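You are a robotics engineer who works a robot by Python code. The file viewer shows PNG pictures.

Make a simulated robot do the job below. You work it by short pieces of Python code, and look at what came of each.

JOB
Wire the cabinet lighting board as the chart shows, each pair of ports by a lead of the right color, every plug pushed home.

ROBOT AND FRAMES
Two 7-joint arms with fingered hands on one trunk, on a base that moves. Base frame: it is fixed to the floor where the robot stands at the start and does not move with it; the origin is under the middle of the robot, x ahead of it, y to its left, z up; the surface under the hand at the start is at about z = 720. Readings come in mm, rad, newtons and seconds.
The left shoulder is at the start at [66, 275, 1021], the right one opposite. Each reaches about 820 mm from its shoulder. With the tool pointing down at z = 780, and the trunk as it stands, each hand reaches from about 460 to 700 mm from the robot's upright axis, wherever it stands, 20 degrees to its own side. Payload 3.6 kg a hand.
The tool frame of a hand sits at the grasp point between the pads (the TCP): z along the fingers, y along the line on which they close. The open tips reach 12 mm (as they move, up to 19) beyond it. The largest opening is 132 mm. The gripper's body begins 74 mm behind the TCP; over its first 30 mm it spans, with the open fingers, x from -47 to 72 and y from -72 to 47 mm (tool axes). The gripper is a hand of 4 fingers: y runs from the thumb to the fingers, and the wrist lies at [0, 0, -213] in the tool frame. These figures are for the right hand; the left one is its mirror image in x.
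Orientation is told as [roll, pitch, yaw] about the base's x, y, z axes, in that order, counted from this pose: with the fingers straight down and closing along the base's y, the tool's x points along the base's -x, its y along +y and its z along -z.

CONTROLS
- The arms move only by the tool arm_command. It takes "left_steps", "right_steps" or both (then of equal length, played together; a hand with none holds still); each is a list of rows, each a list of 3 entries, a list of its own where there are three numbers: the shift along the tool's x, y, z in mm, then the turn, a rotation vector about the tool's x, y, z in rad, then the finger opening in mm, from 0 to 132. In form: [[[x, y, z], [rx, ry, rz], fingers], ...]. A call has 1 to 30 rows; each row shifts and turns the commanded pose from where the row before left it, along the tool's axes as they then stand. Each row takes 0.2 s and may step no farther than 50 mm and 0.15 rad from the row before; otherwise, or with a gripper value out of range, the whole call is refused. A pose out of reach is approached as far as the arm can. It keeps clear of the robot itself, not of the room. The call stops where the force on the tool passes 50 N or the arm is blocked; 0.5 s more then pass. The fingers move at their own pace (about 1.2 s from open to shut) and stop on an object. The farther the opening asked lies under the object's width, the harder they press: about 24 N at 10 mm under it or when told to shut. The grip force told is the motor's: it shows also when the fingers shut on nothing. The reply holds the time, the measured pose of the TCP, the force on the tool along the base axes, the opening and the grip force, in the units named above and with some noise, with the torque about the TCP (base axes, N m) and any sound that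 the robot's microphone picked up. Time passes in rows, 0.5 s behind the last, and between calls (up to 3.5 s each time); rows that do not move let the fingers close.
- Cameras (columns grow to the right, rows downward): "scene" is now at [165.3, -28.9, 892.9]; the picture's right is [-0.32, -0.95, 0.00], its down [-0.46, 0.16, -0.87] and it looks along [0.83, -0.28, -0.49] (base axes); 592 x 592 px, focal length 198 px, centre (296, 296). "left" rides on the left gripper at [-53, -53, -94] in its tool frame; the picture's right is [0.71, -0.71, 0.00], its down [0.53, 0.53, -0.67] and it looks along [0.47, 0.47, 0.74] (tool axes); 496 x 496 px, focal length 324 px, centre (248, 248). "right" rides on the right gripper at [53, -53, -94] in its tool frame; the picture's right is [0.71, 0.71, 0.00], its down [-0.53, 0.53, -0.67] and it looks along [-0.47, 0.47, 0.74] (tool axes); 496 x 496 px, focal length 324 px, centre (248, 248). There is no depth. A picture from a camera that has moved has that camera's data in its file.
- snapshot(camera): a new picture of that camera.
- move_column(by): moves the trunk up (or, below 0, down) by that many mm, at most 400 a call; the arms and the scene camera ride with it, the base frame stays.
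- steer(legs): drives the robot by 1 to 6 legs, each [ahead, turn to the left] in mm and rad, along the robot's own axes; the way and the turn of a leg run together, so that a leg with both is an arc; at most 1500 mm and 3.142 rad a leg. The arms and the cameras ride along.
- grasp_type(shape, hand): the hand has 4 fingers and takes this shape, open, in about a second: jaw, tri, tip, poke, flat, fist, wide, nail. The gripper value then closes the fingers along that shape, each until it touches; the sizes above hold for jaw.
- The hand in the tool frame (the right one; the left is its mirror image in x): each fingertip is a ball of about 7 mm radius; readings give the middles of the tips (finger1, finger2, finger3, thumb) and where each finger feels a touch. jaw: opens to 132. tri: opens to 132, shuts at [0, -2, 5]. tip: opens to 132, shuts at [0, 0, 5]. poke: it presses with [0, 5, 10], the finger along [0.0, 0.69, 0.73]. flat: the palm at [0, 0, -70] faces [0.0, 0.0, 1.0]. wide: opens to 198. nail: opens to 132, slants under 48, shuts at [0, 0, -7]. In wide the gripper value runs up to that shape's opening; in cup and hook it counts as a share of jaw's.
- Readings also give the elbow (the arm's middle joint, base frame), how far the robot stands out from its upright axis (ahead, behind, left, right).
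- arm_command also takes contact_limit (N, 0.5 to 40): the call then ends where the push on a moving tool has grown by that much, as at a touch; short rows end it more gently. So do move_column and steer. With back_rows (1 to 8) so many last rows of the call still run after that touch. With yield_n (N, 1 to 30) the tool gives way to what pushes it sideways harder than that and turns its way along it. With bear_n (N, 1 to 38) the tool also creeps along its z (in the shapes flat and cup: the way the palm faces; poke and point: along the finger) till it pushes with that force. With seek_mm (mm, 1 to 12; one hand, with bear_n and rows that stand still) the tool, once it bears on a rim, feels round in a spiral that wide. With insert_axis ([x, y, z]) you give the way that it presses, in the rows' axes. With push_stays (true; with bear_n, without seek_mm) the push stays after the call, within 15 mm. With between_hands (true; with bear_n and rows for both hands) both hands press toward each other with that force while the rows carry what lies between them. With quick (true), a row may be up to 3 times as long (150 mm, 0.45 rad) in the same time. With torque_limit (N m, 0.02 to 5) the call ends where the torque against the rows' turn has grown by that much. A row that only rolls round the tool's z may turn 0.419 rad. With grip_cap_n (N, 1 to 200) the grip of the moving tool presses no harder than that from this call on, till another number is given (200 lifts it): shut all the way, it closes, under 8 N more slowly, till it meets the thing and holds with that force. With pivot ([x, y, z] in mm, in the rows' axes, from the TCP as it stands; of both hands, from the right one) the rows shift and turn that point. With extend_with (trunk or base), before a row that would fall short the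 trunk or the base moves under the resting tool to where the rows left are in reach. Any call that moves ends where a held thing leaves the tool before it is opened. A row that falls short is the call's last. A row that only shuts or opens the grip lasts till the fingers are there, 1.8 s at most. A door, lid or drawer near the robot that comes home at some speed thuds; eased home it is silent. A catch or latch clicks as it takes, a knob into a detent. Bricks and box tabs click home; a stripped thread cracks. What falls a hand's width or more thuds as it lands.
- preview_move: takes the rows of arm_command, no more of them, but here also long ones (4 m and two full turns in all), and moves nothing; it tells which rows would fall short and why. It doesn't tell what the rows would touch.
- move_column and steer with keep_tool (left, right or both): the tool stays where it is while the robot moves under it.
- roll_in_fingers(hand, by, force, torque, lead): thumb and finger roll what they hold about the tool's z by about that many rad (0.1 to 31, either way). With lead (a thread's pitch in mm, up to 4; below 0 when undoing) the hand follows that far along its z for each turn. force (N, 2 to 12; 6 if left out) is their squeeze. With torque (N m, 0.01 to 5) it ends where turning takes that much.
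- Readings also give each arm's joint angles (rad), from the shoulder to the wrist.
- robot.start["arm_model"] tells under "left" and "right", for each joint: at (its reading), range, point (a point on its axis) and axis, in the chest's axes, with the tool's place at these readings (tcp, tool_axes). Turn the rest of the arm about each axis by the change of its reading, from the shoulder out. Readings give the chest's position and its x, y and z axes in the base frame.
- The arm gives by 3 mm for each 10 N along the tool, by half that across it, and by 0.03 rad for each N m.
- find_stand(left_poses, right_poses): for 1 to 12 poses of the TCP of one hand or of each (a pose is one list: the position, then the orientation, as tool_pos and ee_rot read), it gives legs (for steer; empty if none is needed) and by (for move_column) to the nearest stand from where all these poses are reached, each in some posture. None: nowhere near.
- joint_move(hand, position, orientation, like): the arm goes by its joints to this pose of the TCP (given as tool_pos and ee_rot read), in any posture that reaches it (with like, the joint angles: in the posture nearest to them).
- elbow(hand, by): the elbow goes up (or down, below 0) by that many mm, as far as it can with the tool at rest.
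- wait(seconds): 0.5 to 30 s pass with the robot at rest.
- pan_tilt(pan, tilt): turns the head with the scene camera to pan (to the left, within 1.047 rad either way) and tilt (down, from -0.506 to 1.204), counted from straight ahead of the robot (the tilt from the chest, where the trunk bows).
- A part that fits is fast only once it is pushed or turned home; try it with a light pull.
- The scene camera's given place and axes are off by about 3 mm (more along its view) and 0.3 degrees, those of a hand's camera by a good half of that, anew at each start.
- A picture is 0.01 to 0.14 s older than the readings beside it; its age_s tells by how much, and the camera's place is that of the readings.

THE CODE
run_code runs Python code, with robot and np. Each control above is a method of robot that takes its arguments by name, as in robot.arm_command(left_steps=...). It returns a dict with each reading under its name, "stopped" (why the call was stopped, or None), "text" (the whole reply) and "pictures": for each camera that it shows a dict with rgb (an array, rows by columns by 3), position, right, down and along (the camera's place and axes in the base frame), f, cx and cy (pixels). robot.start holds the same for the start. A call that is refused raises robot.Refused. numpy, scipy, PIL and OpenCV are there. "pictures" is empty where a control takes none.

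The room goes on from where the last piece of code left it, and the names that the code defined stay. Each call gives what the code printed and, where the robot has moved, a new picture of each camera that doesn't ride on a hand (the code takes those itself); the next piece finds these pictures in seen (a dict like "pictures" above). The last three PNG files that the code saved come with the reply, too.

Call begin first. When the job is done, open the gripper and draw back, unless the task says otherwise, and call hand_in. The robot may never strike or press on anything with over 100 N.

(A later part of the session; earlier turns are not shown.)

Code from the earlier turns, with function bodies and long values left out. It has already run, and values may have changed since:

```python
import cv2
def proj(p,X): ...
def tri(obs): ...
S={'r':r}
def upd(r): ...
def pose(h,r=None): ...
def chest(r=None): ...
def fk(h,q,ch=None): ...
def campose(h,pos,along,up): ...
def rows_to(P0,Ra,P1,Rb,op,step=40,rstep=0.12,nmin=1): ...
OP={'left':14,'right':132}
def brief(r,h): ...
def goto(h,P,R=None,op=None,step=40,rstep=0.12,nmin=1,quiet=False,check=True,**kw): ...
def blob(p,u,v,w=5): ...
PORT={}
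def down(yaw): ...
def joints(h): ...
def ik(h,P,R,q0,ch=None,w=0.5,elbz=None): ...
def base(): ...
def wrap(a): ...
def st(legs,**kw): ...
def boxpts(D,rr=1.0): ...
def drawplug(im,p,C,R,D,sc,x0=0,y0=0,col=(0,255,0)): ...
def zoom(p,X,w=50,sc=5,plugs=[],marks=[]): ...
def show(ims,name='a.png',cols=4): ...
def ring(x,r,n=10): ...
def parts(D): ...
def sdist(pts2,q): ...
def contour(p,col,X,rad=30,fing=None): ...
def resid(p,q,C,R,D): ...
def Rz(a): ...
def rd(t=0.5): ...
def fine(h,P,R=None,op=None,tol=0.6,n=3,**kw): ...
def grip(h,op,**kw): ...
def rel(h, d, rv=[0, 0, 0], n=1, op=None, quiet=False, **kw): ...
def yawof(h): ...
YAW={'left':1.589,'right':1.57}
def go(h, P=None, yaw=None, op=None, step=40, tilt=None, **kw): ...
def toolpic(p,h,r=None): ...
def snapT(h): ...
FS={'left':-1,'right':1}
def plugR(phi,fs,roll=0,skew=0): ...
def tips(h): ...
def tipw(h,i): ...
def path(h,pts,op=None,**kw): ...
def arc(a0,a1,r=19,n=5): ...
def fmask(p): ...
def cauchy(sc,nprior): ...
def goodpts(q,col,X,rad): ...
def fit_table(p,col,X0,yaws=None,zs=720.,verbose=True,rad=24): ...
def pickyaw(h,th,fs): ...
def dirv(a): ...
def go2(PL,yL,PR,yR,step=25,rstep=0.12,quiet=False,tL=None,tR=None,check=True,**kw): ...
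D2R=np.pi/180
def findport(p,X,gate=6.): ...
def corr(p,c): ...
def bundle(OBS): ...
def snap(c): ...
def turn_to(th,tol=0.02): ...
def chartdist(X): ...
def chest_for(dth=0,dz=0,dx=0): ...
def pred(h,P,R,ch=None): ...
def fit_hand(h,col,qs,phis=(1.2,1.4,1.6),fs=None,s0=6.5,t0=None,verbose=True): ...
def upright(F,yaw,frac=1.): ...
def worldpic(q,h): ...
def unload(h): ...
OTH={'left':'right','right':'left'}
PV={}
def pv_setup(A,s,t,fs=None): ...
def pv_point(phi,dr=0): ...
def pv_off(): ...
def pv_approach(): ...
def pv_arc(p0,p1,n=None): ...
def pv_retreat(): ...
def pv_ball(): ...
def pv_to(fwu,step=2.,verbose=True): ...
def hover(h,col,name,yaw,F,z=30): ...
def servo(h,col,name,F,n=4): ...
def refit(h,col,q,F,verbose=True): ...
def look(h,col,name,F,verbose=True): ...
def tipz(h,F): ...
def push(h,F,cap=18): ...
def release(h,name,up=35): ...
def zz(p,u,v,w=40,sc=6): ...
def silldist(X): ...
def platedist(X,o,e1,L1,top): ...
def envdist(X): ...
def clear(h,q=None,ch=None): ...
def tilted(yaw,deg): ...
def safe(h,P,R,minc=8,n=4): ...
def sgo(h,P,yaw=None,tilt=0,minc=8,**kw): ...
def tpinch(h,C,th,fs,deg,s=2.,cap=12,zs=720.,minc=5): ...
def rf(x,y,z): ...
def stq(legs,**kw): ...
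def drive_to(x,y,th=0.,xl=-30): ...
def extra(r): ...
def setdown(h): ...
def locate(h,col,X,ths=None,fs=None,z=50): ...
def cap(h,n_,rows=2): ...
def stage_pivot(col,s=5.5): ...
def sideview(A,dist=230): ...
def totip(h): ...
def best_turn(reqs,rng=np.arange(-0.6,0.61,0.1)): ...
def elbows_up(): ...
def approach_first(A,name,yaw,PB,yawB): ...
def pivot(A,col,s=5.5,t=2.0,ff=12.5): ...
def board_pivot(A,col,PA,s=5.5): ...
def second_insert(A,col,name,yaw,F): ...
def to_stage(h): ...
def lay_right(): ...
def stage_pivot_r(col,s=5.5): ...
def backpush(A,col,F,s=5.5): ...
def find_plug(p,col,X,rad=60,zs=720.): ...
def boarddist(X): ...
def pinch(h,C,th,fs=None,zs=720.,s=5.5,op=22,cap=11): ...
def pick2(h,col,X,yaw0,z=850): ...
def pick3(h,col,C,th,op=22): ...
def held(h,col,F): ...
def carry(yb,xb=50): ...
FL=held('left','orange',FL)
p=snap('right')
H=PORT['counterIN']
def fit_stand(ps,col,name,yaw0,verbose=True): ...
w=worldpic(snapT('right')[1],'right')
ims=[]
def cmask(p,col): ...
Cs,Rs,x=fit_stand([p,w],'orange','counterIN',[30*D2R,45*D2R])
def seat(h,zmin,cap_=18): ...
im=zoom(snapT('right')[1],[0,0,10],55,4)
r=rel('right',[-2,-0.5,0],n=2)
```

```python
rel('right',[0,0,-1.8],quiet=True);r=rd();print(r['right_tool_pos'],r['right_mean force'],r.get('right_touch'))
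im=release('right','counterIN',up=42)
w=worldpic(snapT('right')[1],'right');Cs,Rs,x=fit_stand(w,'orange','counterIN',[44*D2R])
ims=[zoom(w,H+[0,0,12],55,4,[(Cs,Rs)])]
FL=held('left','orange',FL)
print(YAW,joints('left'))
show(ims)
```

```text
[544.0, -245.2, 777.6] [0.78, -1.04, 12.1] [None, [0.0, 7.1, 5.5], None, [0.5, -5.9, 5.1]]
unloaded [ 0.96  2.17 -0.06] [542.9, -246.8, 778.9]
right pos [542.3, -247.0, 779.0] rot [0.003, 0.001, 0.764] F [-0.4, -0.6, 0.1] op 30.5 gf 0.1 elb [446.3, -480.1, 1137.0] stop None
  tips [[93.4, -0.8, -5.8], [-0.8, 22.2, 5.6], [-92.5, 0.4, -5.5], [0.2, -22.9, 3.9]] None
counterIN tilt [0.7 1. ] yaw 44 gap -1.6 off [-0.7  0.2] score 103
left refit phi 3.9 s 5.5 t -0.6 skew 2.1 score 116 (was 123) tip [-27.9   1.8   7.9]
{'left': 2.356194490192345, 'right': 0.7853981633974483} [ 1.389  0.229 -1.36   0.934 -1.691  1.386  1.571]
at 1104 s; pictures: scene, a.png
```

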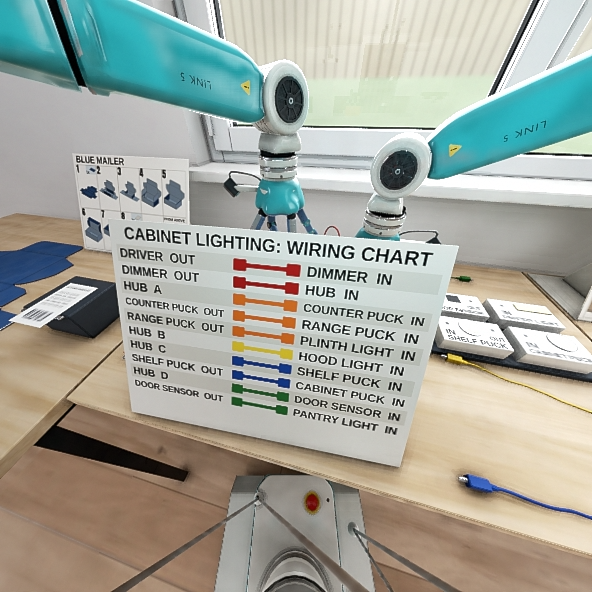

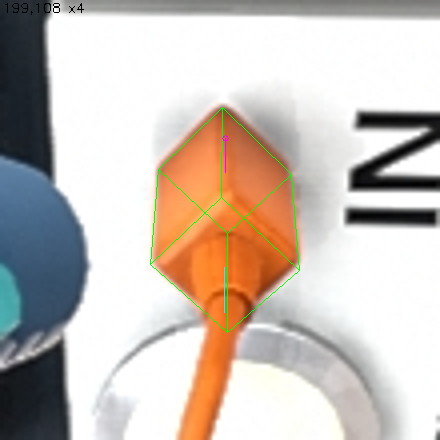

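```python
def pivot(A,col,s=5.5,t=2.0,ff=11.4):
    B=OTH[A];assert S['r'][B+'_shape']=='wide'
    pv_setup(A,s,t);lever=PV['lever']=12.5+s-4.5;hh=PV['hh']=8+5.75-t
    PV.update(r=np.hypot(lever,hh),a0=np.arctan2(hh,lever))
    off=pv_off();out=-off*[1,1,0];out/=np.linalg.norm(out);PV['out']=out
    tgt=pv_point(0)+PV['up']*10+PV['f']*2;RB=pose(B)[1]
    safe(B,tgt-off+out*35,RB);safe(B,pv_point(1.57)-off+out*30+PV['f']*10,RB,n=2)
    goto(B,tgt-off+out*35,step=25,quiet=True)
    r=goto(B,tgt-off,step=6,contact_limit=3,quiet=True);rd()
    pv_to([lever+1,0,hh+4],verbose=False)
    print('start ball',pv_ball().round(1),'clear',clear('left'),clear('right'))
    cap(A,4)
    def loc(ph): 
        a=PV['a0']-ph*D2R;return np.array([PV['r']*np.cos(a),0,PV['r']*np.sin(a)])
    b0=pv_ball();P0=pose(B)[0];M=np.stack([PV['f'],PV['wv'],PV['up']],1)
    path(B,[P0+M@(loc(a)-b0) for a in np.linspace(0,60,11)]);rd()
    pv_to([ff+3.5,0,-lever+2.5],verbose=False)
    def creep(tf):
        for i in range(6):
            b=pv_ball()
            if b[0]<tf+0.7: break
            pv_to([max(tf,b[0]-1.2),b[1]*0.5,b[2]+0.6*(-lever-b[2])],verbose=False)
    creep(ff)
    ims=[];F=None
    for k in range(3):
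        bf=pv_ball();cap(A,14)
        rel(B,PV['f']*10+out*22,n=4,quiet=True);rd()
        p,q=snapT(A);print('end ball',bf.round(1),'op',S['r'][A+'_opening']);F=fit_hand(A,col,q,phis=(1.0,1.2,1.4,1.6,1.75),s0=s,t0=-3*FS[A])
        ims.append(zoom(q,[0,0,10],55,4,[(F['C'],F['R'])]))
        if F['phi']>76*D2R or F['score']<40 or k==2: break
        tf=bf[0]-min(4,(81*D2R-F['phi'])*lever*0.8)
        pv_to([bf[0]+7,0,-lever],5,verbose=False);cap(A,4);pv_to([bf[0]+3,0,-lever],verbose=False);creep(tf)
    rel(B,out*5+[12,0,30],n=3,quiet=True)
    return F,ims
def board_pivot(A,col,PA,s=5.5):
    B=OTH[A];sg=1 if A=='right' else -1;PA=np.array(PA,float)
    yA=(-10 if A=='right' else 188)*D2R;yB=yA+sg*135*D2R
    Pb=pose(B)[0];sgo(B,[Pb[0],Pb[1]+sg*15,935],None,step=20)
    PB=PA+dirv(yB)*170+[0,0,25];PB[0]=max(PB[0],560)
    sgo(B,[PB[0],max(sg*PB[1],sg*(pose(A)[0][1])+200)*sg,PB[2]],yB)
    best_turn([(A,PA,down(yA)),(B,PA+dirv(yB)*140-[0,0,35],down(yB))])
    sgo(B,PB+[0,sg*30,0],yB)
    Pa=pose(A)[0];sgo(A,[Pa[0],Pa[1]+sg*15,PA[2]],None,step=15)
    sgo(A,PA,yA,step=15)
    upd(robot.grasp_type(shape='wide',hand=B));OP[B]=198;rd()
    return pivot(A,col,s)
FL,ims=board_pivot('left','orange',[622,-245,925],5.6)
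show(ims)
```

```text
right [543.7, -260.2, 935.0] pred (51, 'fing') now (50, 'fing')
Traceback (most recent call last):
  File "code89", line 48, in <module>
    FL,ims=board_pivot('left','orange',[622,-245,925],5.6)
           ~~~~~~~~~~~^^^^^^^^^^^^^^^^^^^^^^^^^^^^^^^^^^^^
  File "code89", line 41, in board_pivot
    sgo(B,[PB[0],max(sg*PB[1],sg*(pose(A)[0][1])+200)*sg,PB[2]],yB)
    ~~~^^^^^^^^^^^^^^^^^^^^^^^^^^^^^^^^^^^^^^^^^^^^^^^^^^^^^^^^^^^^
  File "code52", line 13, in sgo
    c=safe(h,P,R,minc);r=goto(h,P,R,quiet=True,**kw);YAW[h]=yaw
                         ~~~~^^^^^^^^^^^^^^^^^^^^^^^
  File "code6", line 16, in goto
    raise RuntimeError(pr['text'])
RuntimeError: right hand would fall short: row 5 (row 5: the arm is stretched; short by 7.0 mm and 0.0 rad; the last pose is in reach with the trunk moved by -50.0 mm; with extend_with the robot looks for a place from which the rows are in reach)
right fingertips at the last pose, as now bent (base frame): [[669.0, -346.0, 956.0], [706.0, -259.0, 945.0], [779.0, -198.0, 957.0], [742.0, -286.0, 945.0]]
at 1106 s; pictures: scene
```

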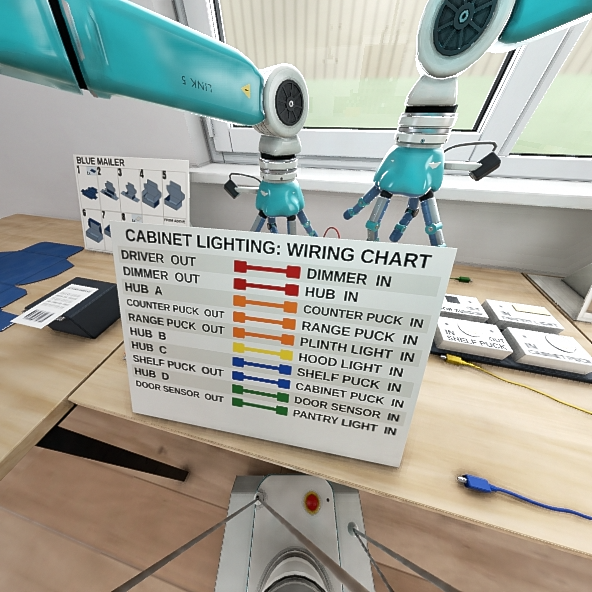

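```python
def board_pivot(A,col,PA,s=5.5):
    B=OTH[A];sg=1 if A=='right' else -1;PA=np.array(PA,float)
    yA=(-10 if A=='right' else 188)*D2R;yB=yA+sg*135*D2R;dB=dirv(yB)*sg
    Pb=pose(B)[0];sgo(B,[max(Pb[0],555),Pb[1]+sg*15,935],None,step=20)
    PB=PA+dB*170+[0,0,25];PB[0]=max(PB[0],560)
    sgo(B,[PB[0],max(sg*PB[1],sg*(pose(A)[0][1])+200)*sg,PB[2]],yB)
    best_turn([(A,PA,down(yA)),(B,PA+dB*140-[0,0,35],down(yB))])
    sgo(B,PB+[0,sg*30,0],yB)
    Pa=pose(A)[0];sgo(A,[Pa[0],Pa[1]+sg*15,PA[2]],None,step=15)
    sgo(A,PA,yA,step=15)
    upd(robot.grasp_type(shape='wide',hand=B));OP[B]=198;rd()
    return pivot(A,col,s)
FL,ims=board_pivot('left','orange',[622,-245,925],5.6)
show(ims)
```

```text
right [555.3, -276.0, 933.2] pred (54, 'fing') now (64, 'fing')
right [562.9, -383.6, 950.0] pred (79, 'fing') now (107, 'hand')
turn -0.5 [((109, 'cam'), 0.0, 1.02), ((69, 'hand'), 0.0, 1.03)]
base [  60.6   -172.4     -0.304] (84, 'hand') (101, 'hand')
right [558.7, -407.6, 948.2] pred (107, 'hand') now (117, 'hand')
left [564.4, -79.2, 930.6] pred (84, 'hand') now (84, 'fing')
left [619.6, -245.8, 920.3] pred (90, 'fing') now (106, 'cam')
start ball [15.1 -0.  15.6] clear (106, 'cam') (37, 'fing')
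end ball [ 10.9   0.2 -14.5] op 9.0
left phi 78.1 s 5.2 w -0.1 t -3.6 roll 1.3 skew -1.6 score 61/554 mid [-0.   0.6  4.8] axis [-0.207 -0.027  0.978] tip [-2.4 -0.2 33.1]
at 1137 s; pictures: scene, a.png
```

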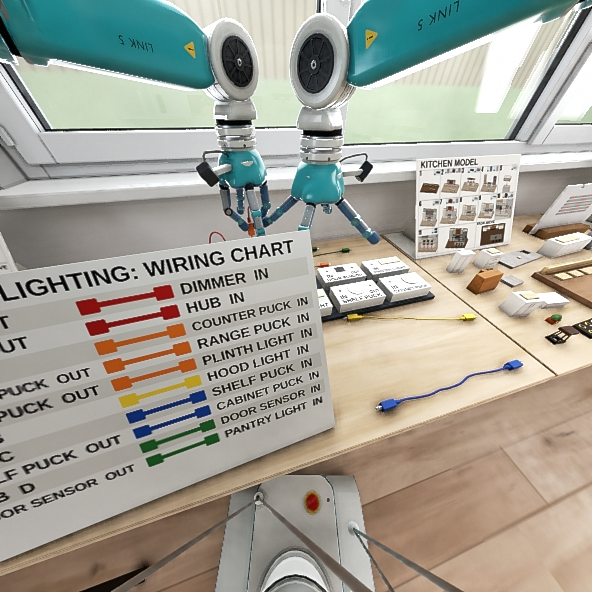

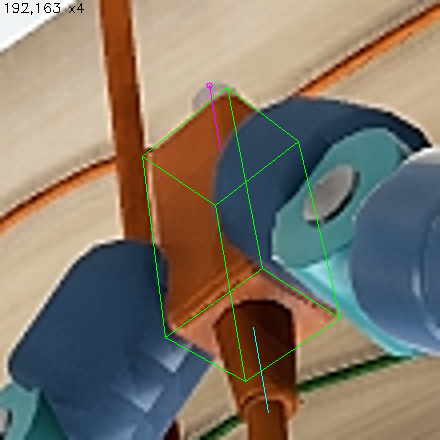

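```python
def second_insert(A,col,name,yaw,F):
    B=OTH[A];sg=1 if A=='right' else -1
    Pb=pose(B)[0];sgo(B,[max(Pb[0],560),Pb[1]+sg*50,Pb[2]+50],None,step=20)
    PB=[535,PORT[name][1]+sg*250,1090]
    sgo(B,PB,None,step=30)
    Ri=upright(F,yaw)
    best_turn([(A,PORT[name]-Ri@F['tip']-[0,0,16],Ri),(B,[500,PB[1],1090],down(YAW[B]))])
    F=held(A,col,F)
    hover(A,col,name,yaw,F)
    F,e,im=servo(A,col,name,F)
    return F,im
def push(h,F,cap=18):
    z=tipz(h,F);r=rel(h,[0,0,757.5-z],n=int((z-757.5)/1.5)+1,contact_limit=4,quiet=True);r=rd()
    dep=762-tipz(h,F);print('first depth %.1f'%dep,r[h+'_mean force'])
    if dep<1.0 and r[h+'_mean force'][2]>2: print('ON RIM?');return False
    upd(robot.arm_command(**{h+'_steps':[[[0,0,0],[0,0,0],0]]*2},grip_cap_n=cap))
    snapd=False;log=[]
    for i in range(14):
        Fm=np.array(r[h+'_mean force'])
        lat=np.clip(Fm[:2]*0.12,-0.5,0.5)*(np.abs(Fm[:2])>1.2)
        r=rel(h,[lat[0],lat[1],-1.8],quiet=True);hd=r.get('heard');r=rd();hd=hd or r.get('heard')
        Fz=r[h+'_mean force'][2];dep=762-tipz(h,F);log.append(f'{dep:.1f}/{Fz:.1f}'+(f' {hd}' if hd else ''))
        if hd and 'snap' in str(hd): snapd=True
        if (snapd and Fz>11.5) or Fz>15.5 or dep>14: break
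        if not snapd and Fz>7 and dep<2: print('ON RIM?');break
    print(log,'snap',snapd,r[h+'_mean force'])
    return snapd
FL,im=second_insert('left','orange','hubA',45*D2R,FL)
show([im,snap('left')['rgb']])
```

```text
right [561.3, -403.0, 962.8] pred (30, 'fing') now (47, 'fing')
right [532.3, -502.7, 1091.4] pred (65, 'fing') now (172, 'fing')
turn -0.1 [((52, 'upper'), 0.0, 0.51), ((169, 'fing'), 0.0, 1.26)]
base [  57.1   -165.5     -0.401] (105, 'cam') (172, 'fing')
left refit phi 77.5 s 5.1 t -3.6 skew -2.5 score 61 (was 61) tip [-2.6 -0.5 33. ]
pred ((53, 'upper'), 0.0, 0.36)
clear (74, 'cam') (171, 'fing')
left refit phi 77.3 s 5.4 t -4.3 skew -1.9 score 76 (was 61) tip [-2.2 -0.4 33.4]
  hole seen [ 624.5 -256.7  762. ] tip [ 625.9 -257.4  776. ] err [ -1.4   0.6 -14. ] axis [-0.    0.01 -1.  ]
  hole seen [ 623.5 -255.7  762. ] tip [ 622.9 -255.5  775.3] err [  0.6  -0.2 -13.3] axis [-0.01  0.01 -1.  ]
at 1152 s; pictures: scene, a.png
```

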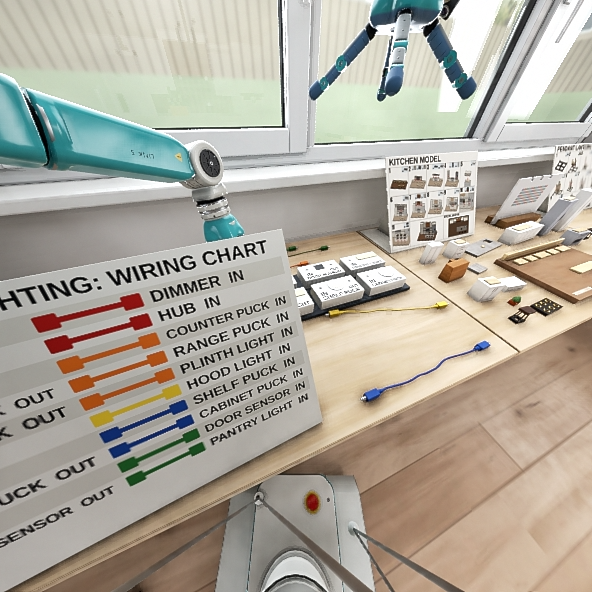

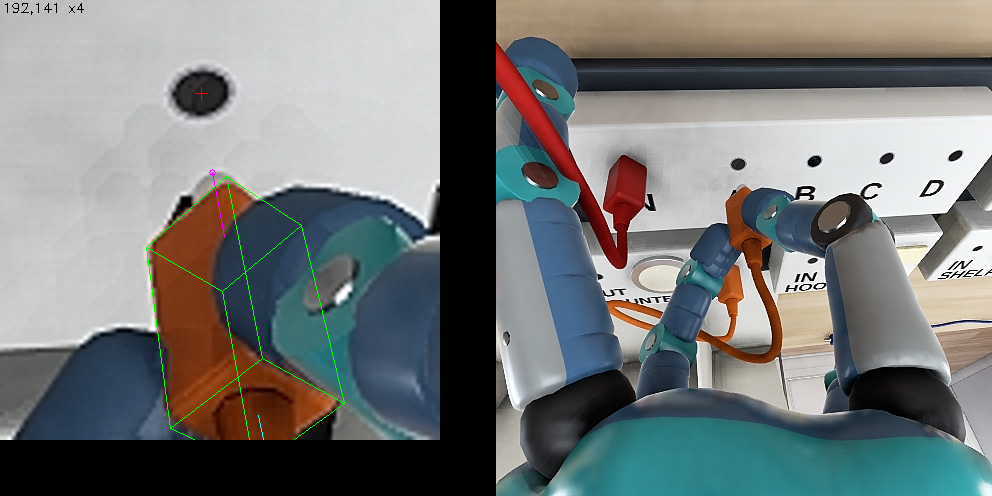

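```python
def release(h,name,col,up=45):
    unload(h);OP[h]=28;upd(robot.arm_command(**{h+'_steps':[[[0,0,0],[0,0,0],28]]*2}))
    rel(h,[0,0,up],n=6,quiet=True,contact_limit=4);rd()
    w=worldpic(snapT(h)[1],h);Cs,Rs,x=fit_stand(w,col,name,[YAW[h]])
    return zoom(w,PORT[name]+[0,0,12],55,4,[(Cs,Rs)])
print(joints('left'))
ok=push('left',FL)
ims=[]
if ok: ims.append(release('left','hubA','orange'))
ims.append(snap('left')['rgb'])
if ok:
    rel('left',[0,0,110],n=10,contact_limit=4);ims.append(snap('left')['rgb'])
show(ims)
```

```text
[ 1.199  0.33  -1.281  0.635 -1.525  1.281  0.072]
left pos [629.5, -252.5, 792.9] rot [0.042, 0.218, 0.796] F [0.1, -0.9, 0.5] op 9.1 gf 13.8 elb [473.2, -35.6, 1106.2] stop stopped in row 12 (left hand): the force on the tool changed by as much as was asked; the commanded pose now lies on the row's line, as far along as the tool got
first depth 2.5 [1.14, -0.85, 1.14]
['4.5/3.2', '5.5/5.1', '6.6/7.5', '6.5/8.9', '10.1/7.5', '12.0/10.1 snap', '11.2/12.9'] snap True [-1.6, 2.53, 12.91]
unloaded [ 0.25 -0.11  1.91] [628.2, -252.7, 785.0]
hubA tilt [0.1 0.9] yaw 45 gap -1.6 off [-1.9 -0.6] score 129
left pos [628.5, -251.2, 940.4] rot [0.045, 0.219, 0.795] F [0.1, 0.4, -0.6] op 28.0 gf 0.1 elb [512.6, 16.0, 1176.7] stop None
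at 1174 s; pictures: scene, a.png
```

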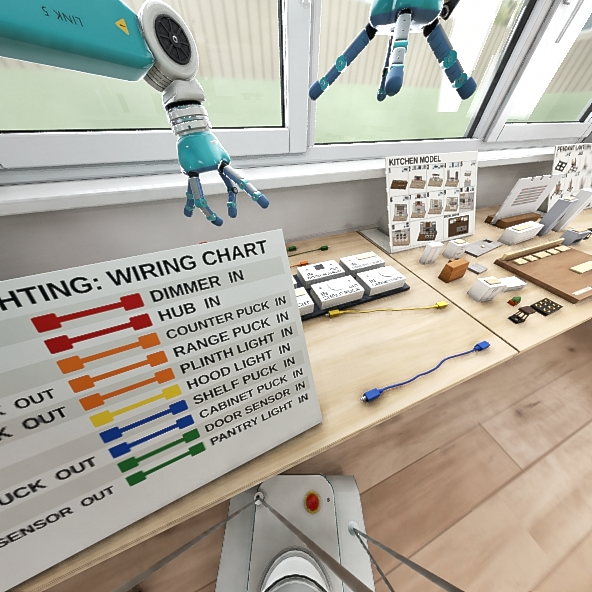

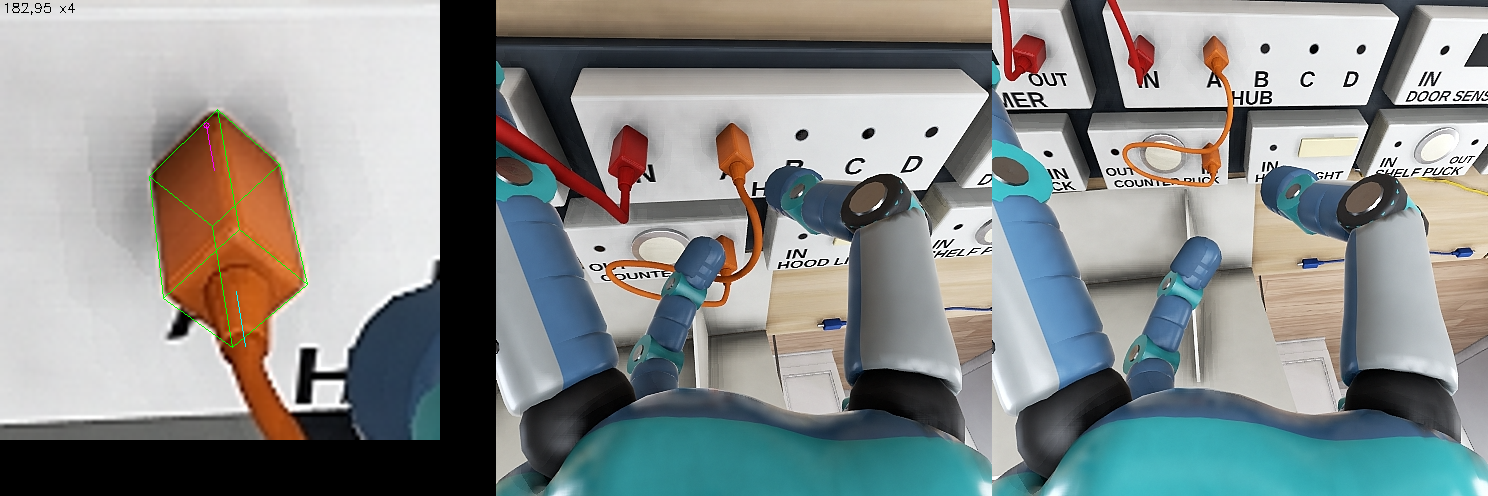

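```python
sgo('left',[620,-220,1010],70*D2R,step=20)
totip('right');sgo('right',rf(450,-220,1110),None)
stq([[0,-0.66-base()[2]]],keep_tool='left');print(base())
print(pred('left',[716,-188,733],down(88*D2R)))
sgo('left',[700,-190,950],88*D2R,op=24)
sgo('left',[712,-190,860],88*D2R,step=15,contact_limit=4);rd()
p=snap('left');C,th=fit_table(p,'orange',[716,-182],[88*D2R])
show([zoom(p,C,36,5,[(C,Rz(th))]),p['rgb']])
```

```text
left [618.8, -221.6, 1007.1] pred (115, 'cam') now (148, 'fing')
right [387.1, -543.8, 1111.1] pred (192, 'fing') now (197, 'fing')
[  63.4   -152.1     -0.669]
((63, 'fore'), 0.0, 0.85)
left [698.2, -186.4, 946.8] pred (95, 'hand') now (95, 'hand')
left [714.0, -192.5, 863.2] pred (34, 'cam') now (32, 'cam')
orange at 715.9 -183.7 dir 86.4 score 105/162
at 1190 s; pictures: scene, a.png
```

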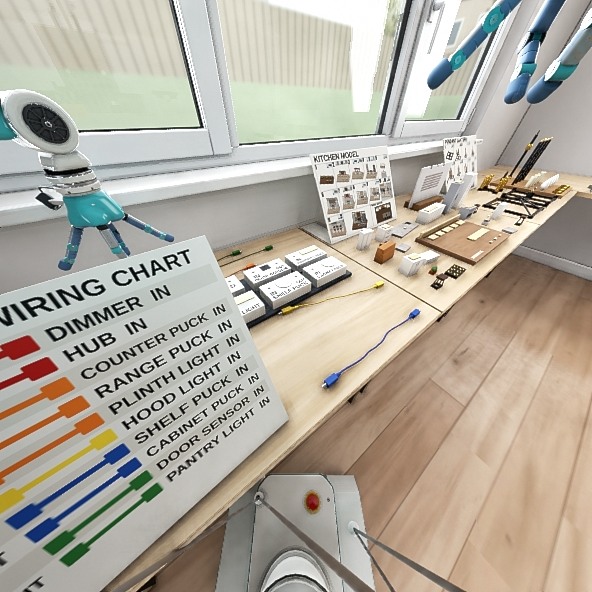

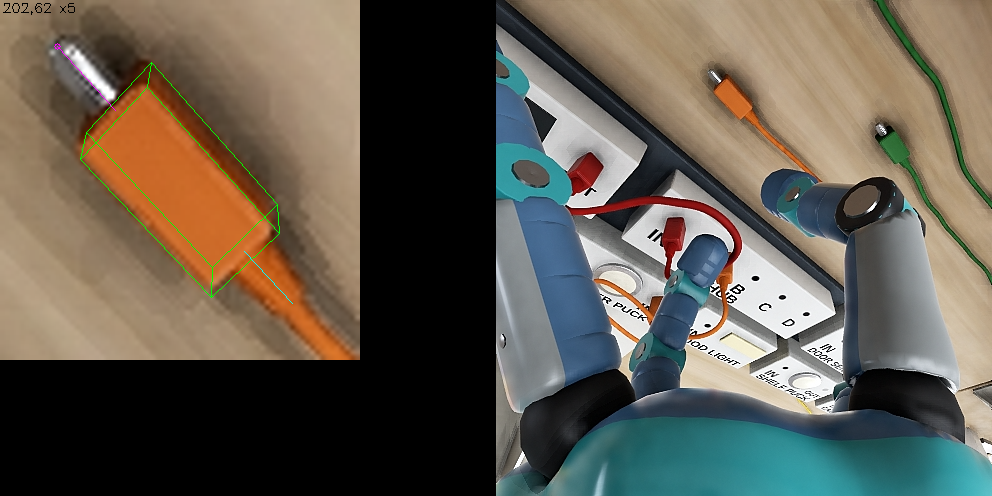

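```python
sgo('left',[700,-190,950],None,step=12,contact_limit=3)
sgo('left',[600,-150,1100],None)
sgo('left',rf(450,200,1110),base()[2]+90*D2R)
stq([[0,0.55-base()[2]]]);print(base())
print(pred('right',[695,-460,733],down(88*D2R)))
sgo('right',[640,-400,1080],88*D2R,op=22)
sgo('right',[690,-460,900],88*D2R)
sgo('right',[696,-460,800],88*D2R,step=20,contact_limit=4)
sgo('right',[696,-460,775],88*D2R,step=12,contact_limit=4)
C,th,im=locate('right','orange',[696,-465],[-92*D2R])
print(boarddist(C))
show([im,snap('right')['rgb']])
```

```text
left [699.5, -191.0, 948.6] pred (43, 'cam') now (96, 'hand')
left [600.0, -149.9, 1101.1] pred (125, 'fing') now (176, 'fing')
left [538.3, -275.1, 1108.3] pred (135, 'fing') now (134, 'fing')
[  94.    -203.7      0.506]
((73, 'hand'), 0.0, 1.32)
right [639.8, -398.3, 1081.3] pred (185, 'fing') now (193, 'fing')
right [690.1, -460.9, 901.4] pred (60, 'cam') now (61, 'cam')
right [694.8, -461.2, 797.2] pred (40, 'cam') now (42, 'cam')
right [695.5, -460.3, 773.9] pred (44, 'cam') now (52, 'cam')
orange at 696.1 -465.0 dir -93.8 score 110/131
[56.855]
at 1210 s; pictures: scene, a.png
```

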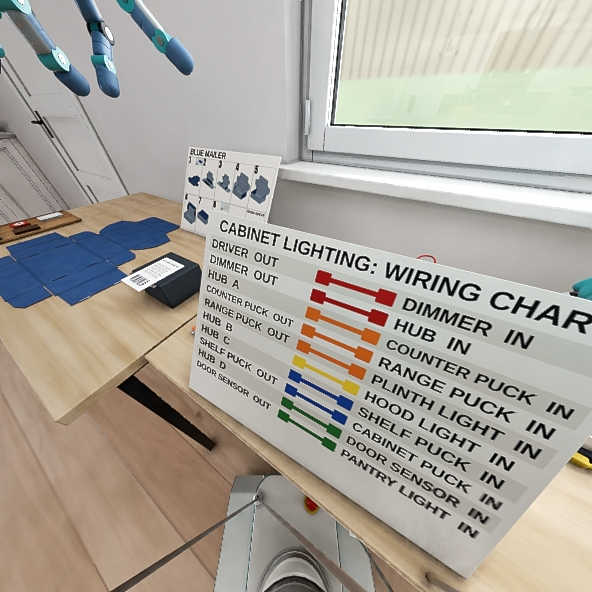

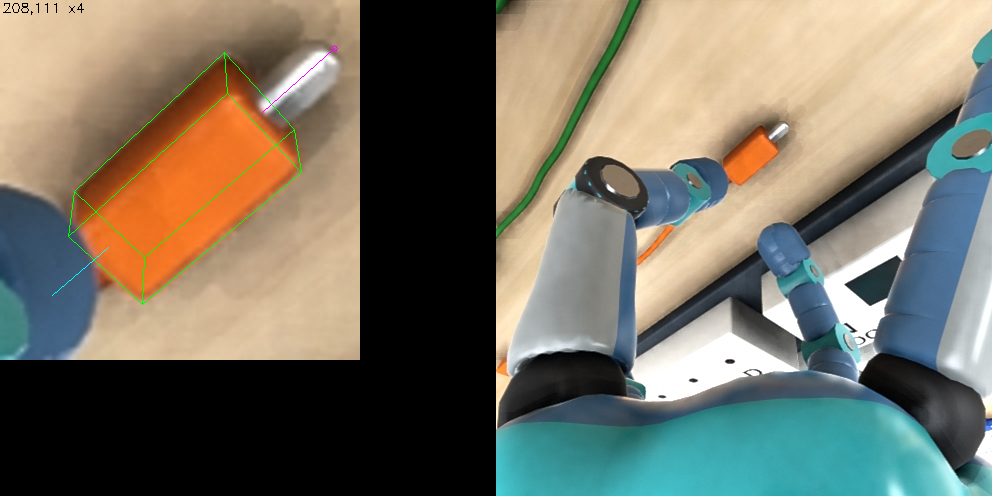

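```python
pinch('right',C,th,op=20,cap=12)
rel('right',[4,0,35],n=5,quiet=True);rd()
p,q=snapT('right');FR=fit_hand('right','orange',q,phis=(0,),t0=-2,s0=5.5);im=zoom(q,[0,0,5],55,4,[(FR['C'],FR['R'])])
assert FR['score']>55
sgo('right',[700,-465,860],None,step=12)
sgo('right',[700,-465,960],None,step=10)
sgo('right',[700,-450,1000],None,step=6);rd(1)
sgo('right',[700,-450,1080],None,step=8);p1=snap('right')
r=upd(robot.move_column(by=175));brief(r,'right')
sgo('right',rf(450,-130,1310),base()[2]+70*D2R,step=15)
upd(robot.pan_tilt(pan=-0.4,tilt=0.55))
show([im,p1['rgb']])
```

```text
right pos [694.9, -459.9, 733.0] rot [0.002, 0.002, 1.502] F [0.2, 0.0, 4.1] op 20.5 gf 0.1 elb [528.8, -578.6, 1155.2] stop stopped in row 7 (right hand): the force on the tool changed by as much as was asked; the commanded pose now lies on the row's line, as far along as the tool got
down [694.9, -459.9, 733.0] target [ 696.5 -459.5  730. ] [None, None, None, [-1.3, -17.2, 12.9]]
right pos [695.2, -459.6, 732.2] rot [0.004, 0.002, 1.502] F [-0.2, -0.5, 1.3] op 11.6 gf 11.9 elb [528.8, -578.6, 1155.2] stop None
  tips [[80.1, -0.2, 1.7], [0.0, 11.0, 4.0], [-78.6, 0.0, 2.1], [0.0, -9.1, 3.8]] [None, [-0.4, 6.4, 4.2], None, [-0.6, -5.6, 5.0]]
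right phi 6.5 s 5.0 w -0.2 t 0.0 roll -1.5 skew 3.2 score 119/272 mid [0.  1.  3.9] axis [0.992 0.055 0.113] tip [27.7  2.3  7.1]
right [701.3, -466.0, 861.6] pred (37, 'cam') now (36, 'cam')
right [697.1, -461.6, 958.4] pred (45, 'cam') now (94, 'hand')
right [703.6, -450.8, 1001.1] pred (97, 'hand') now (105, 'fing')
right [699.6, -451.3, 1079.2] pred (111, 'fing') now (151, 'fing')
right pos [700.0, -450.3, 1253.4] rot [-0.004, 0.001, 1.5] F [-0.4, -0.1, 0.0] op 11.6 gf 11.6 elb [479.9, -639.3, 1443.8] stop None
right [549.7, -99.0, 1312.6] pred (209, 'cam') now (322, 'cam')
at 1242 s; pictures: scene, a.png
```

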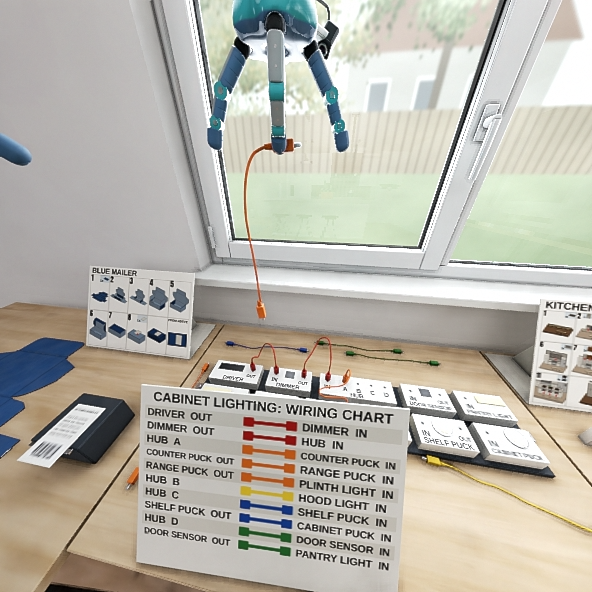

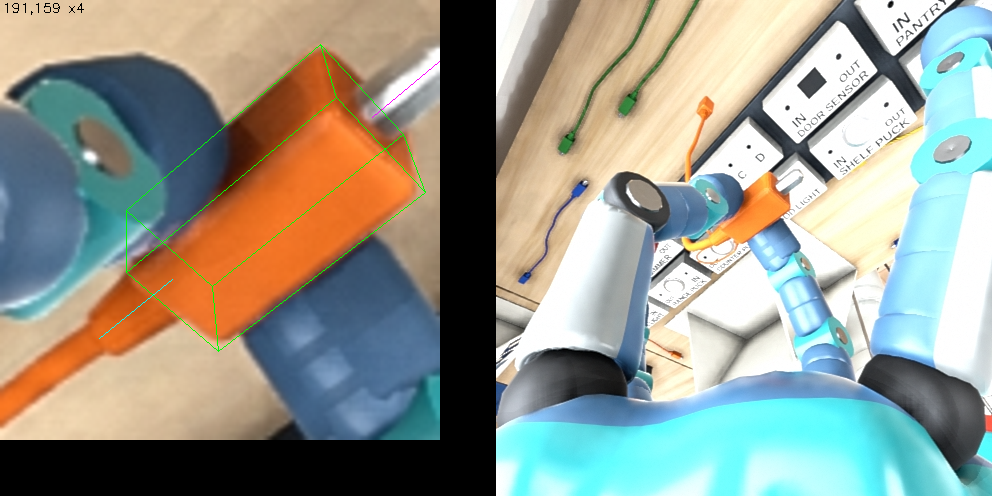

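```python
def lay_right():
    sgo('right',[340,-480,1020],90*D2R,step=8);rd(3)
    sgo('right',[340,-480,990],step=5);rd(1)
    sgo('right',[340,-515,950],step=8)
    sgo('right',[340,-595,880],step=10)
    sgo('right',[340,-660,820],step=10)
    sgo('right',[340,-695,805],step=8)
def stage_pivot_r(col,s=5.5):
    sgo('right',[350,-650,820],45*D2R,step=15);sgo('right',[365,-615,830],0*D2R,step=12)
    sgo('left',[270,-420,1080],135*D2R);sgo('left',[260,-450,910],135*D2R)
    if S['r']['left_shape']!='wide': upd(robot.grasp_type(shape='wide',hand='left'))
    OP['left']=198;rd()
    return pivot('right',col,s)
to_stage('right');lay_right()
FR=held('right','orange',FR)
FR,ims=stage_pivot_r('orange',5.2)
sgo('left',[270,-460,900],120*D2R)
sgo('right',[335,-660,790],45*D2R,step=10);rd(1)
ps=snap('scene');X2=find_plug(ps,'orange',[340,-460,726],70);print(X2)
show(ims)
```

```text
base [ -25.6   -569.8     -0.001]
left [298.9, -214.1, 1276.2] pred (279, 'fing') now (295, 'fing')
right [344.5, -517.4, 1230.1] pred (269, 'fing') now (273, 'fing')
right [339.6, -479.0, 1018.4] pred (119, 'fing') now (118, 'fing')
right [339.0, -480.0, 991.9] pred (109, 'fing') now (110, 'fing')
right [340.4, -514.7, 947.9] pred (114, 'fing') now (128, 'fing')
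right [341.4, -594.7, 879.3] pred (144, 'fing') now (198, 'fing')
right [338.7, -662.5, 823.1] pred (214, 'fing') now (263, 'fing')
right [340.1, -693.6, 802.6] pred (273, 'fing') now (273, 'cam')
right refit phi 0.8 s 4.7 t 0.2 skew 4.1 score 92 (was 119) tip [27.7  2.5  4.6]
right [350.3, -649.5, 821.0] pred (281, 'fing') now (281, 'fing')
right [363.5, -616.5, 828.3] pred (256, 'hand') now (257, 'hand')
left [270.6, -421.3, 1081.7] pred (147, 'fing') now (184, 'fing')
left [261.5, -445.9, 910.9] pred (140, 'upper') now (140, 'upper')
start ball [13.4 -0.5 18.1] clear (99, 'upper') (256, 'hand')
end ball [ 11.6   0.2 -12.6] op 9.6
right phi 81.5 s 4.6 w 0.2 t 3.9 roll 0.7 skew -1.7 score 93/196 mid [0.  0.1 4.1] axis [ 0.149 -0.03   0.988] tip [ 0.3 -0.5 31.9]
left [268.3, -460.4, 899.7] pred (89, 'fing') now (90, 'fing')
right [335.3, -658.9, 789.6] pred (265, 'fing') now (288, 'fing')
[ 362.519 -440.479  726.   ]
at 1325 s; pictures: scene, a.png
```

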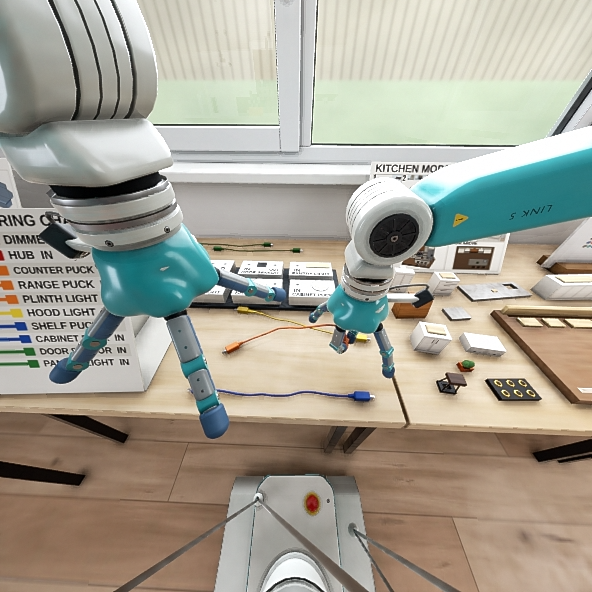

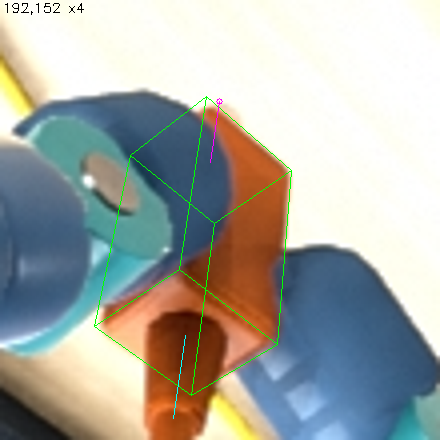

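```python
sgo('right',[335,-628,780],45*D2R,step=8)
C,th,im=pick2('left','orange',X2,115*D2R)
FL,ims=pick3('left','orange',C,th)
show([im]+ims,'b.png')
```

```text
right [337.9, -629.0, 777.4] pred (261, 'fing') now (262, 'fing')
left [353.3, -444.1, 848.0] pred (37, 'cam') now (35, 'cam')
found [ 366.244 -439.452  726.   ]
orange at 366.2 -439.3 dir 124.4 score 113/179
left [369.1, -445.0, 849.1] pred (31, 'cam') now (31, 'cam')
left [370.3, -443.9, 773.0] pred (28, 'cam') now (29, 'cam')
orange at 366.2 -439.8 dir 123.7 score 121/210
left pos [367.7, -444.2, 741.6] rot [-0.001, 0.002, 2.159] F [0.0, 0.3, 0.2] op 22.2 gf 0.1 elb [272.9, -194.3, 1068.2] stop stopped in row 4 (left hand): the force on the tool changed by as much as was asked; the commanded pose now lies on the row's line, as far along as the tool got
down [367.7, -444.2, 741.6] target [ 369.3 -444.3  730. ] [None, None, None, [-2.9, -15.2, 8.9]]
Traceback (most recent call last):
  File "code97", line 4, in <module>
    FL,ims=pick3('left','orange',C,th)
           ~~~~~^^^^^^^^^^^^^^^^^^^^^^
  File "code78", line 37, in pick3
    pinch(h,C,th,op=op)
    ~~~~~^^^^^^^^^^^^^^
  File "code78", line 17, in pinch
    assert r[h+'_tool_pos'][2]<zs+16,'stopped high'
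           ^^^^^^^^^^^^^^^^^^^^^^^^^
AssertionError: stopped high
at 1340 s; pictures: scene, b.png
```

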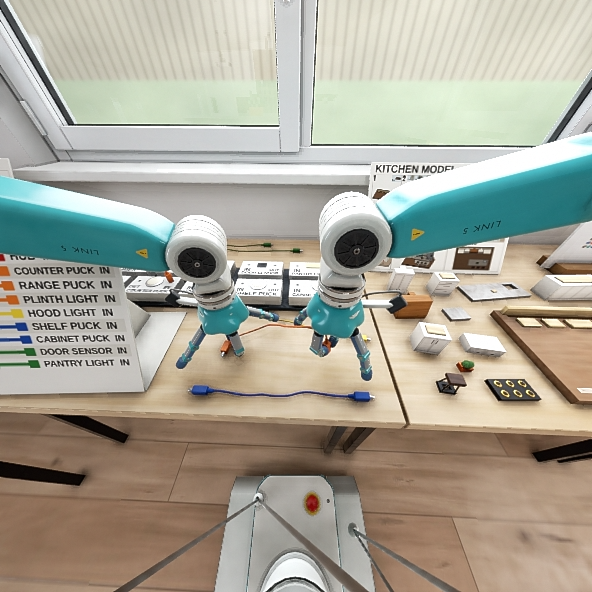

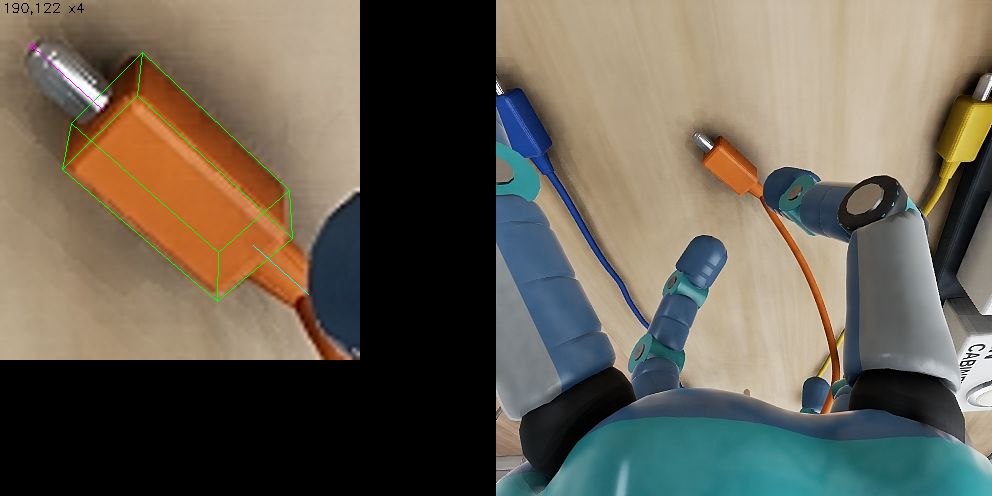

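```python
p=snap('left');im1=p['rgb']
rel('left',[0,0,30],n=4);rd()
p=snap('left');X1=find_plug(p,'orange',C,40);C,th=fit_table(p,'orange',X1)
show([im1,p['rgb'],zoom(p,C,45,5,[(C,Rz(th))])])
```

```text
left pos [369.3, -443.7, 772.3] rot [-0.001, 0.002, 2.161] F [-0.3, 0.3, -0.1] op 22.1 gf 0.0 elb [281.1, -187.3, 1083.2] stop None
orange at 366.6 -425.6 dir 170.7 score 165/263
at 1342 s; pictures: scene, a.png
```

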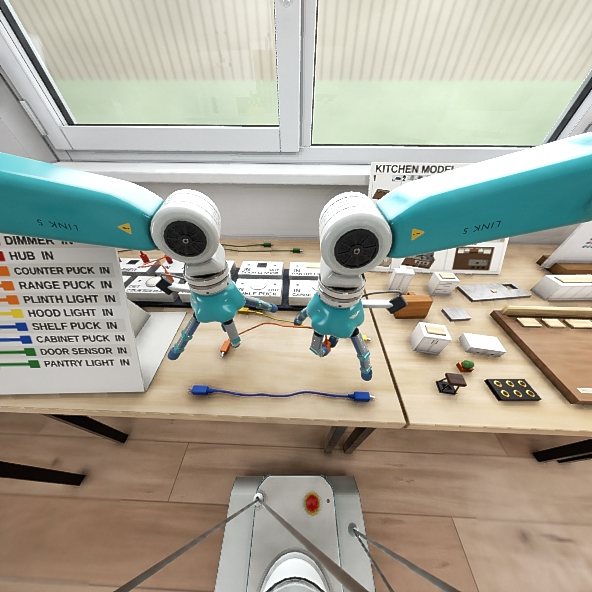

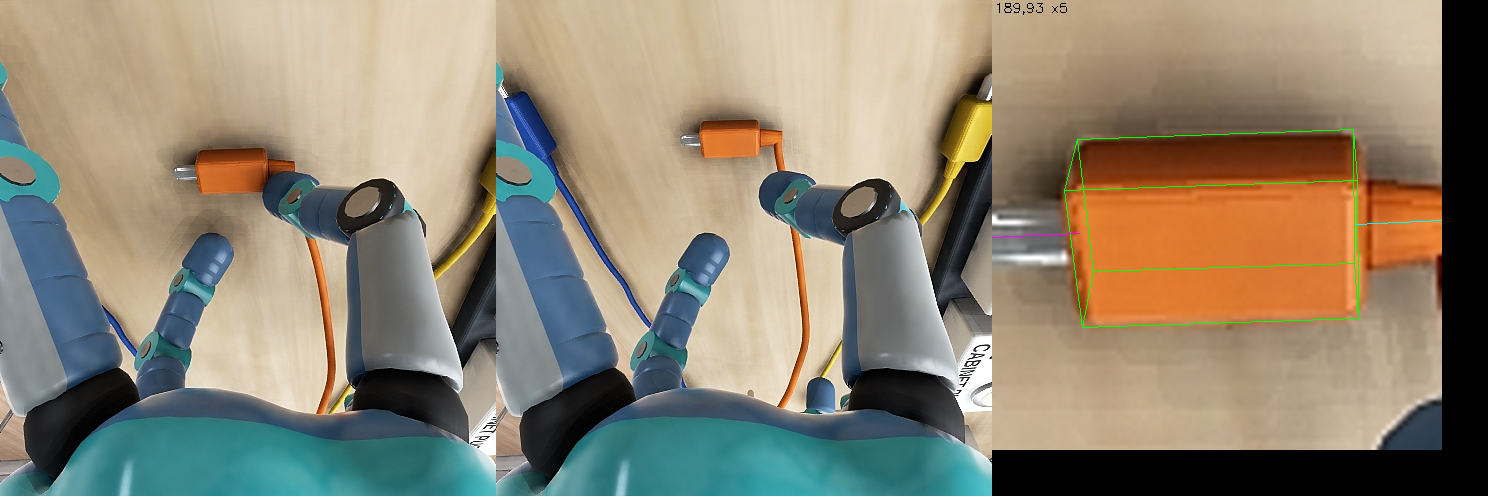

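```python
FL,ims=pick3('left','orange',C,th)
show(ims,'b.png')
```

```text
left [370.4, -425.6, 831.4] pred (21, 'cam') now (59, 'cam')
left [375.0, -426.6, 769.8] pred (38, 'cam') now (36, 'cam')
orange at 368.2 -424.2 dir 170.1 score 107/218
left pos [373.1, -426.3, 733.7] rot [-0.001, 0.0, 2.967] F [0.8, -0.2, 2.2] op 22.1 gf 0.0 elb [259.0, -178.6, 1045.6] stop stopped in row 8 (left hand): the force on the tool changed by as much as was asked; the commanded pose now lies on the row's line, as far along as the tool got
down [373.1, -426.3, 733.7] target [ 373.6 -425.1  730. ] [None, [-0.1, 17.4, 13.4], None, [-0.2, -19.0, 12.1]]
left pos [372.7, -426.0, 733.3] rot [-0.003, 0.0, 2.969] F [-0.3, 0.2, 2.3] op 9.4 gf 10.9 elb [259.0, -178.6, 1045.6] stop None
  tips [[-91.8, 0.1, -5.8], [-0.1, 10.3, 5.1], [92.1, 0.6, -6.2], [-0.3, -9.8, 4.7]] [[-92.0, 0.4, 0.7], [-0.1, 7.5, 5.3], [91.8, 0.3, -1.0], [0.1, -6.5, 4.6]]
left phi 3.2 s 5.5 w 0.4 t -0.8 roll 2.3 skew 1.3 score 121/296 mid [-0.2  0.2  4.9] axis [-0.998  0.023  0.057] tip [-28.6   1.3   7.3]
at 1353 s; pictures: scene, b.png
```

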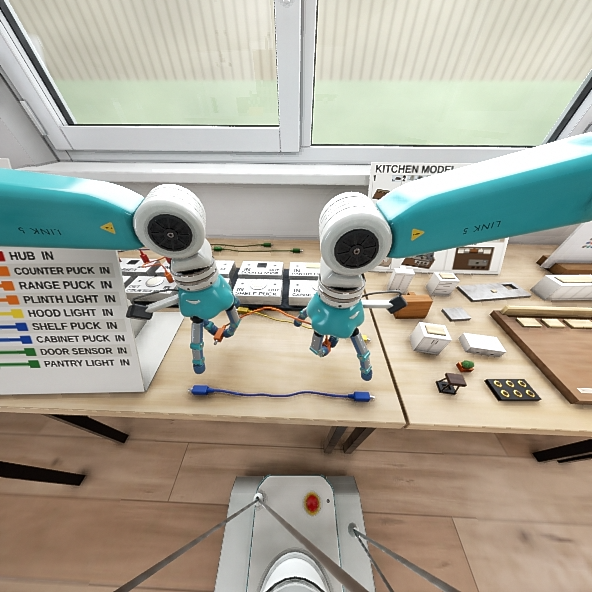

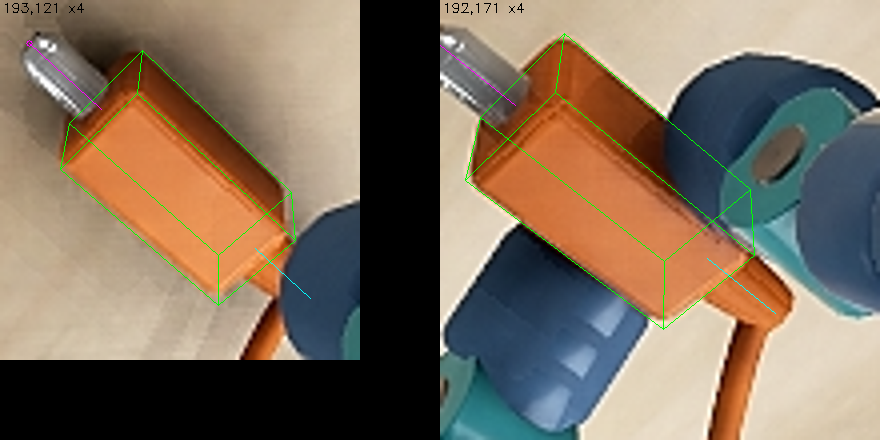

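```python
carry(-120)
FL=held('left','orange',FL)
approach_first('right','counterOUT',45*D2R,[575,15,900],135*D2R)
FR=held('right','orange',FR)
show([snap('right')['rgb'],snap('left')['rgb']])
```

```text
elbows [322.4, -226.0, 1272.3] [318.6, -907.1, 1280.4]
base [ 48.9   -86.5     0.002]
left refit phi 4.4 s 4.6 t -1.5 skew 1.3 score 106 (was 121) tip [-27.6   1.3   8.5]
turn 0.2 [((34, 'fore'), 0.0, 1.37), ((96, 'hand'), 0.0, 0.81)]
base [ 51.3   -98.1     0.215] (123, 'fing') (112, 'fing')
(95, 'hand') (67, 'hand')
right refit phi 81.4 s 4.6 t 5.2 skew -2.3 score 91 (was 93) tip [-0.9 -0.8 32.1]
at 1385 s; pictures: scene, a.png
```

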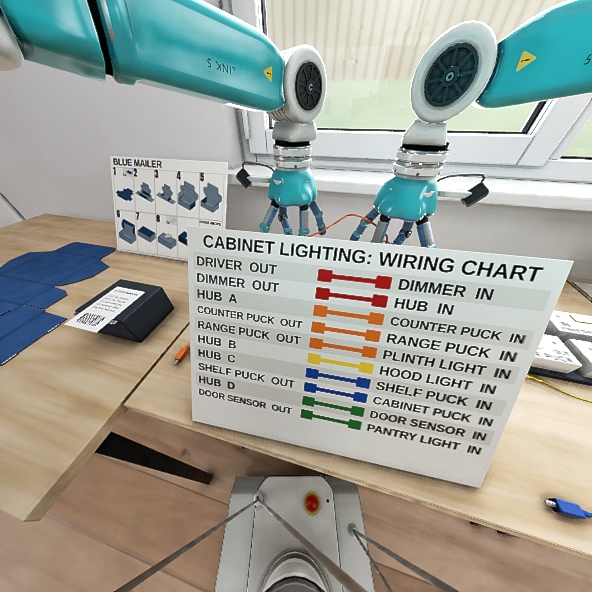

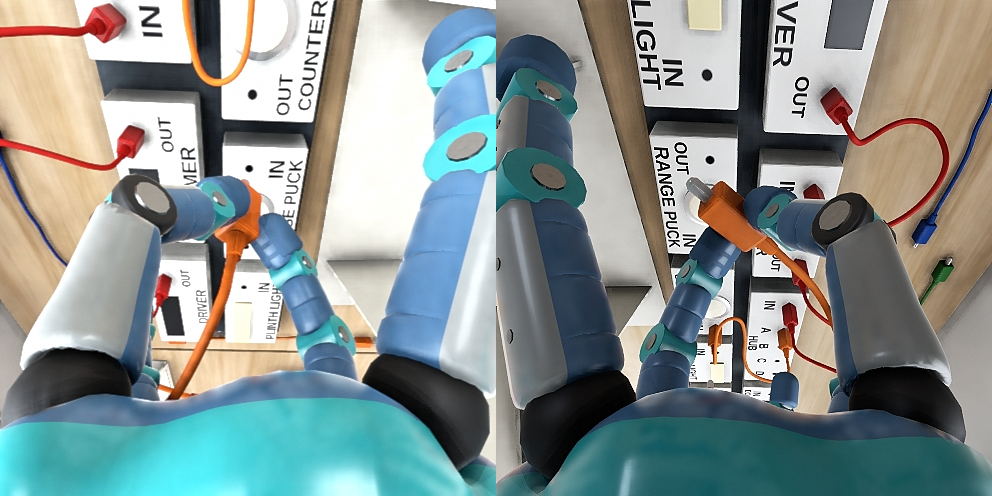

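```python
hover('right','orange','counterOUT',45*D2R,FR)
FR,e,im=servo('right','orange','counterOUT',FR)
ims=[im];show(ims)
assert np.hypot(*e[:2])<2.2 and clear('right')[0]>20
ok=push('right',FR,cap=17)
if ok: ims.append(release('right','counterOUT','orange'))
ims.append(snap('right')['rgb']);show(ims);print(clear('right'))
```

```text
pred ((23, 'fore'), 0.0, 1.52)
clear (95, 'hand') (39, 'fore')
right refit phi 81.7 s 5.3 t 5.5 skew -1.7 score 85 (was 91) tip [-1.3 -0.4 32.9]
  hole seen [ 543.4 -164.1  762. ] tip [ 544.1 -160.9  772.5] err [ -0.7  -3.2 -10.5] axis [ 0.    0.02 -1.  ]
  hole seen [ 543.2 -162.8  762. ] tip [ 544.1 -162.6  772.6] err [ -0.9  -0.2 -10.6] axis [-0.    0.02 -1.  ]
  hole seen [ 542.9 -163.7  762. ] tip [ 542.5 -163.8  772.4] err [  0.4   0.1 -10.4] axis [-0.    0.02 -1.  ]
right pos [539.9, -170.2, 789.0] rot [0.041, -0.156, 0.783] F [-0.7, -1.0, 2.5] op 9.9 gf 14.4 elb [424.4, -453.3, 1103.5] stop stopped in row 10 (right hand): the force on the tool changed by as much as was asked; the commanded pose now lies on the row's line, as far along as the tool got
first depth 5.6 [-0.26, -0.21, 2.68]
['5.0/4.8', '5.4/6.2', '6.0/8.1', '6.4/9.6', '7.5/13.0', '8.8/14.7', '9.3/17.1'] snap False [-1.43, -2.2, 17.07]
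(25, 'fore')
at 1403 s; pictures: scene, a.png
```

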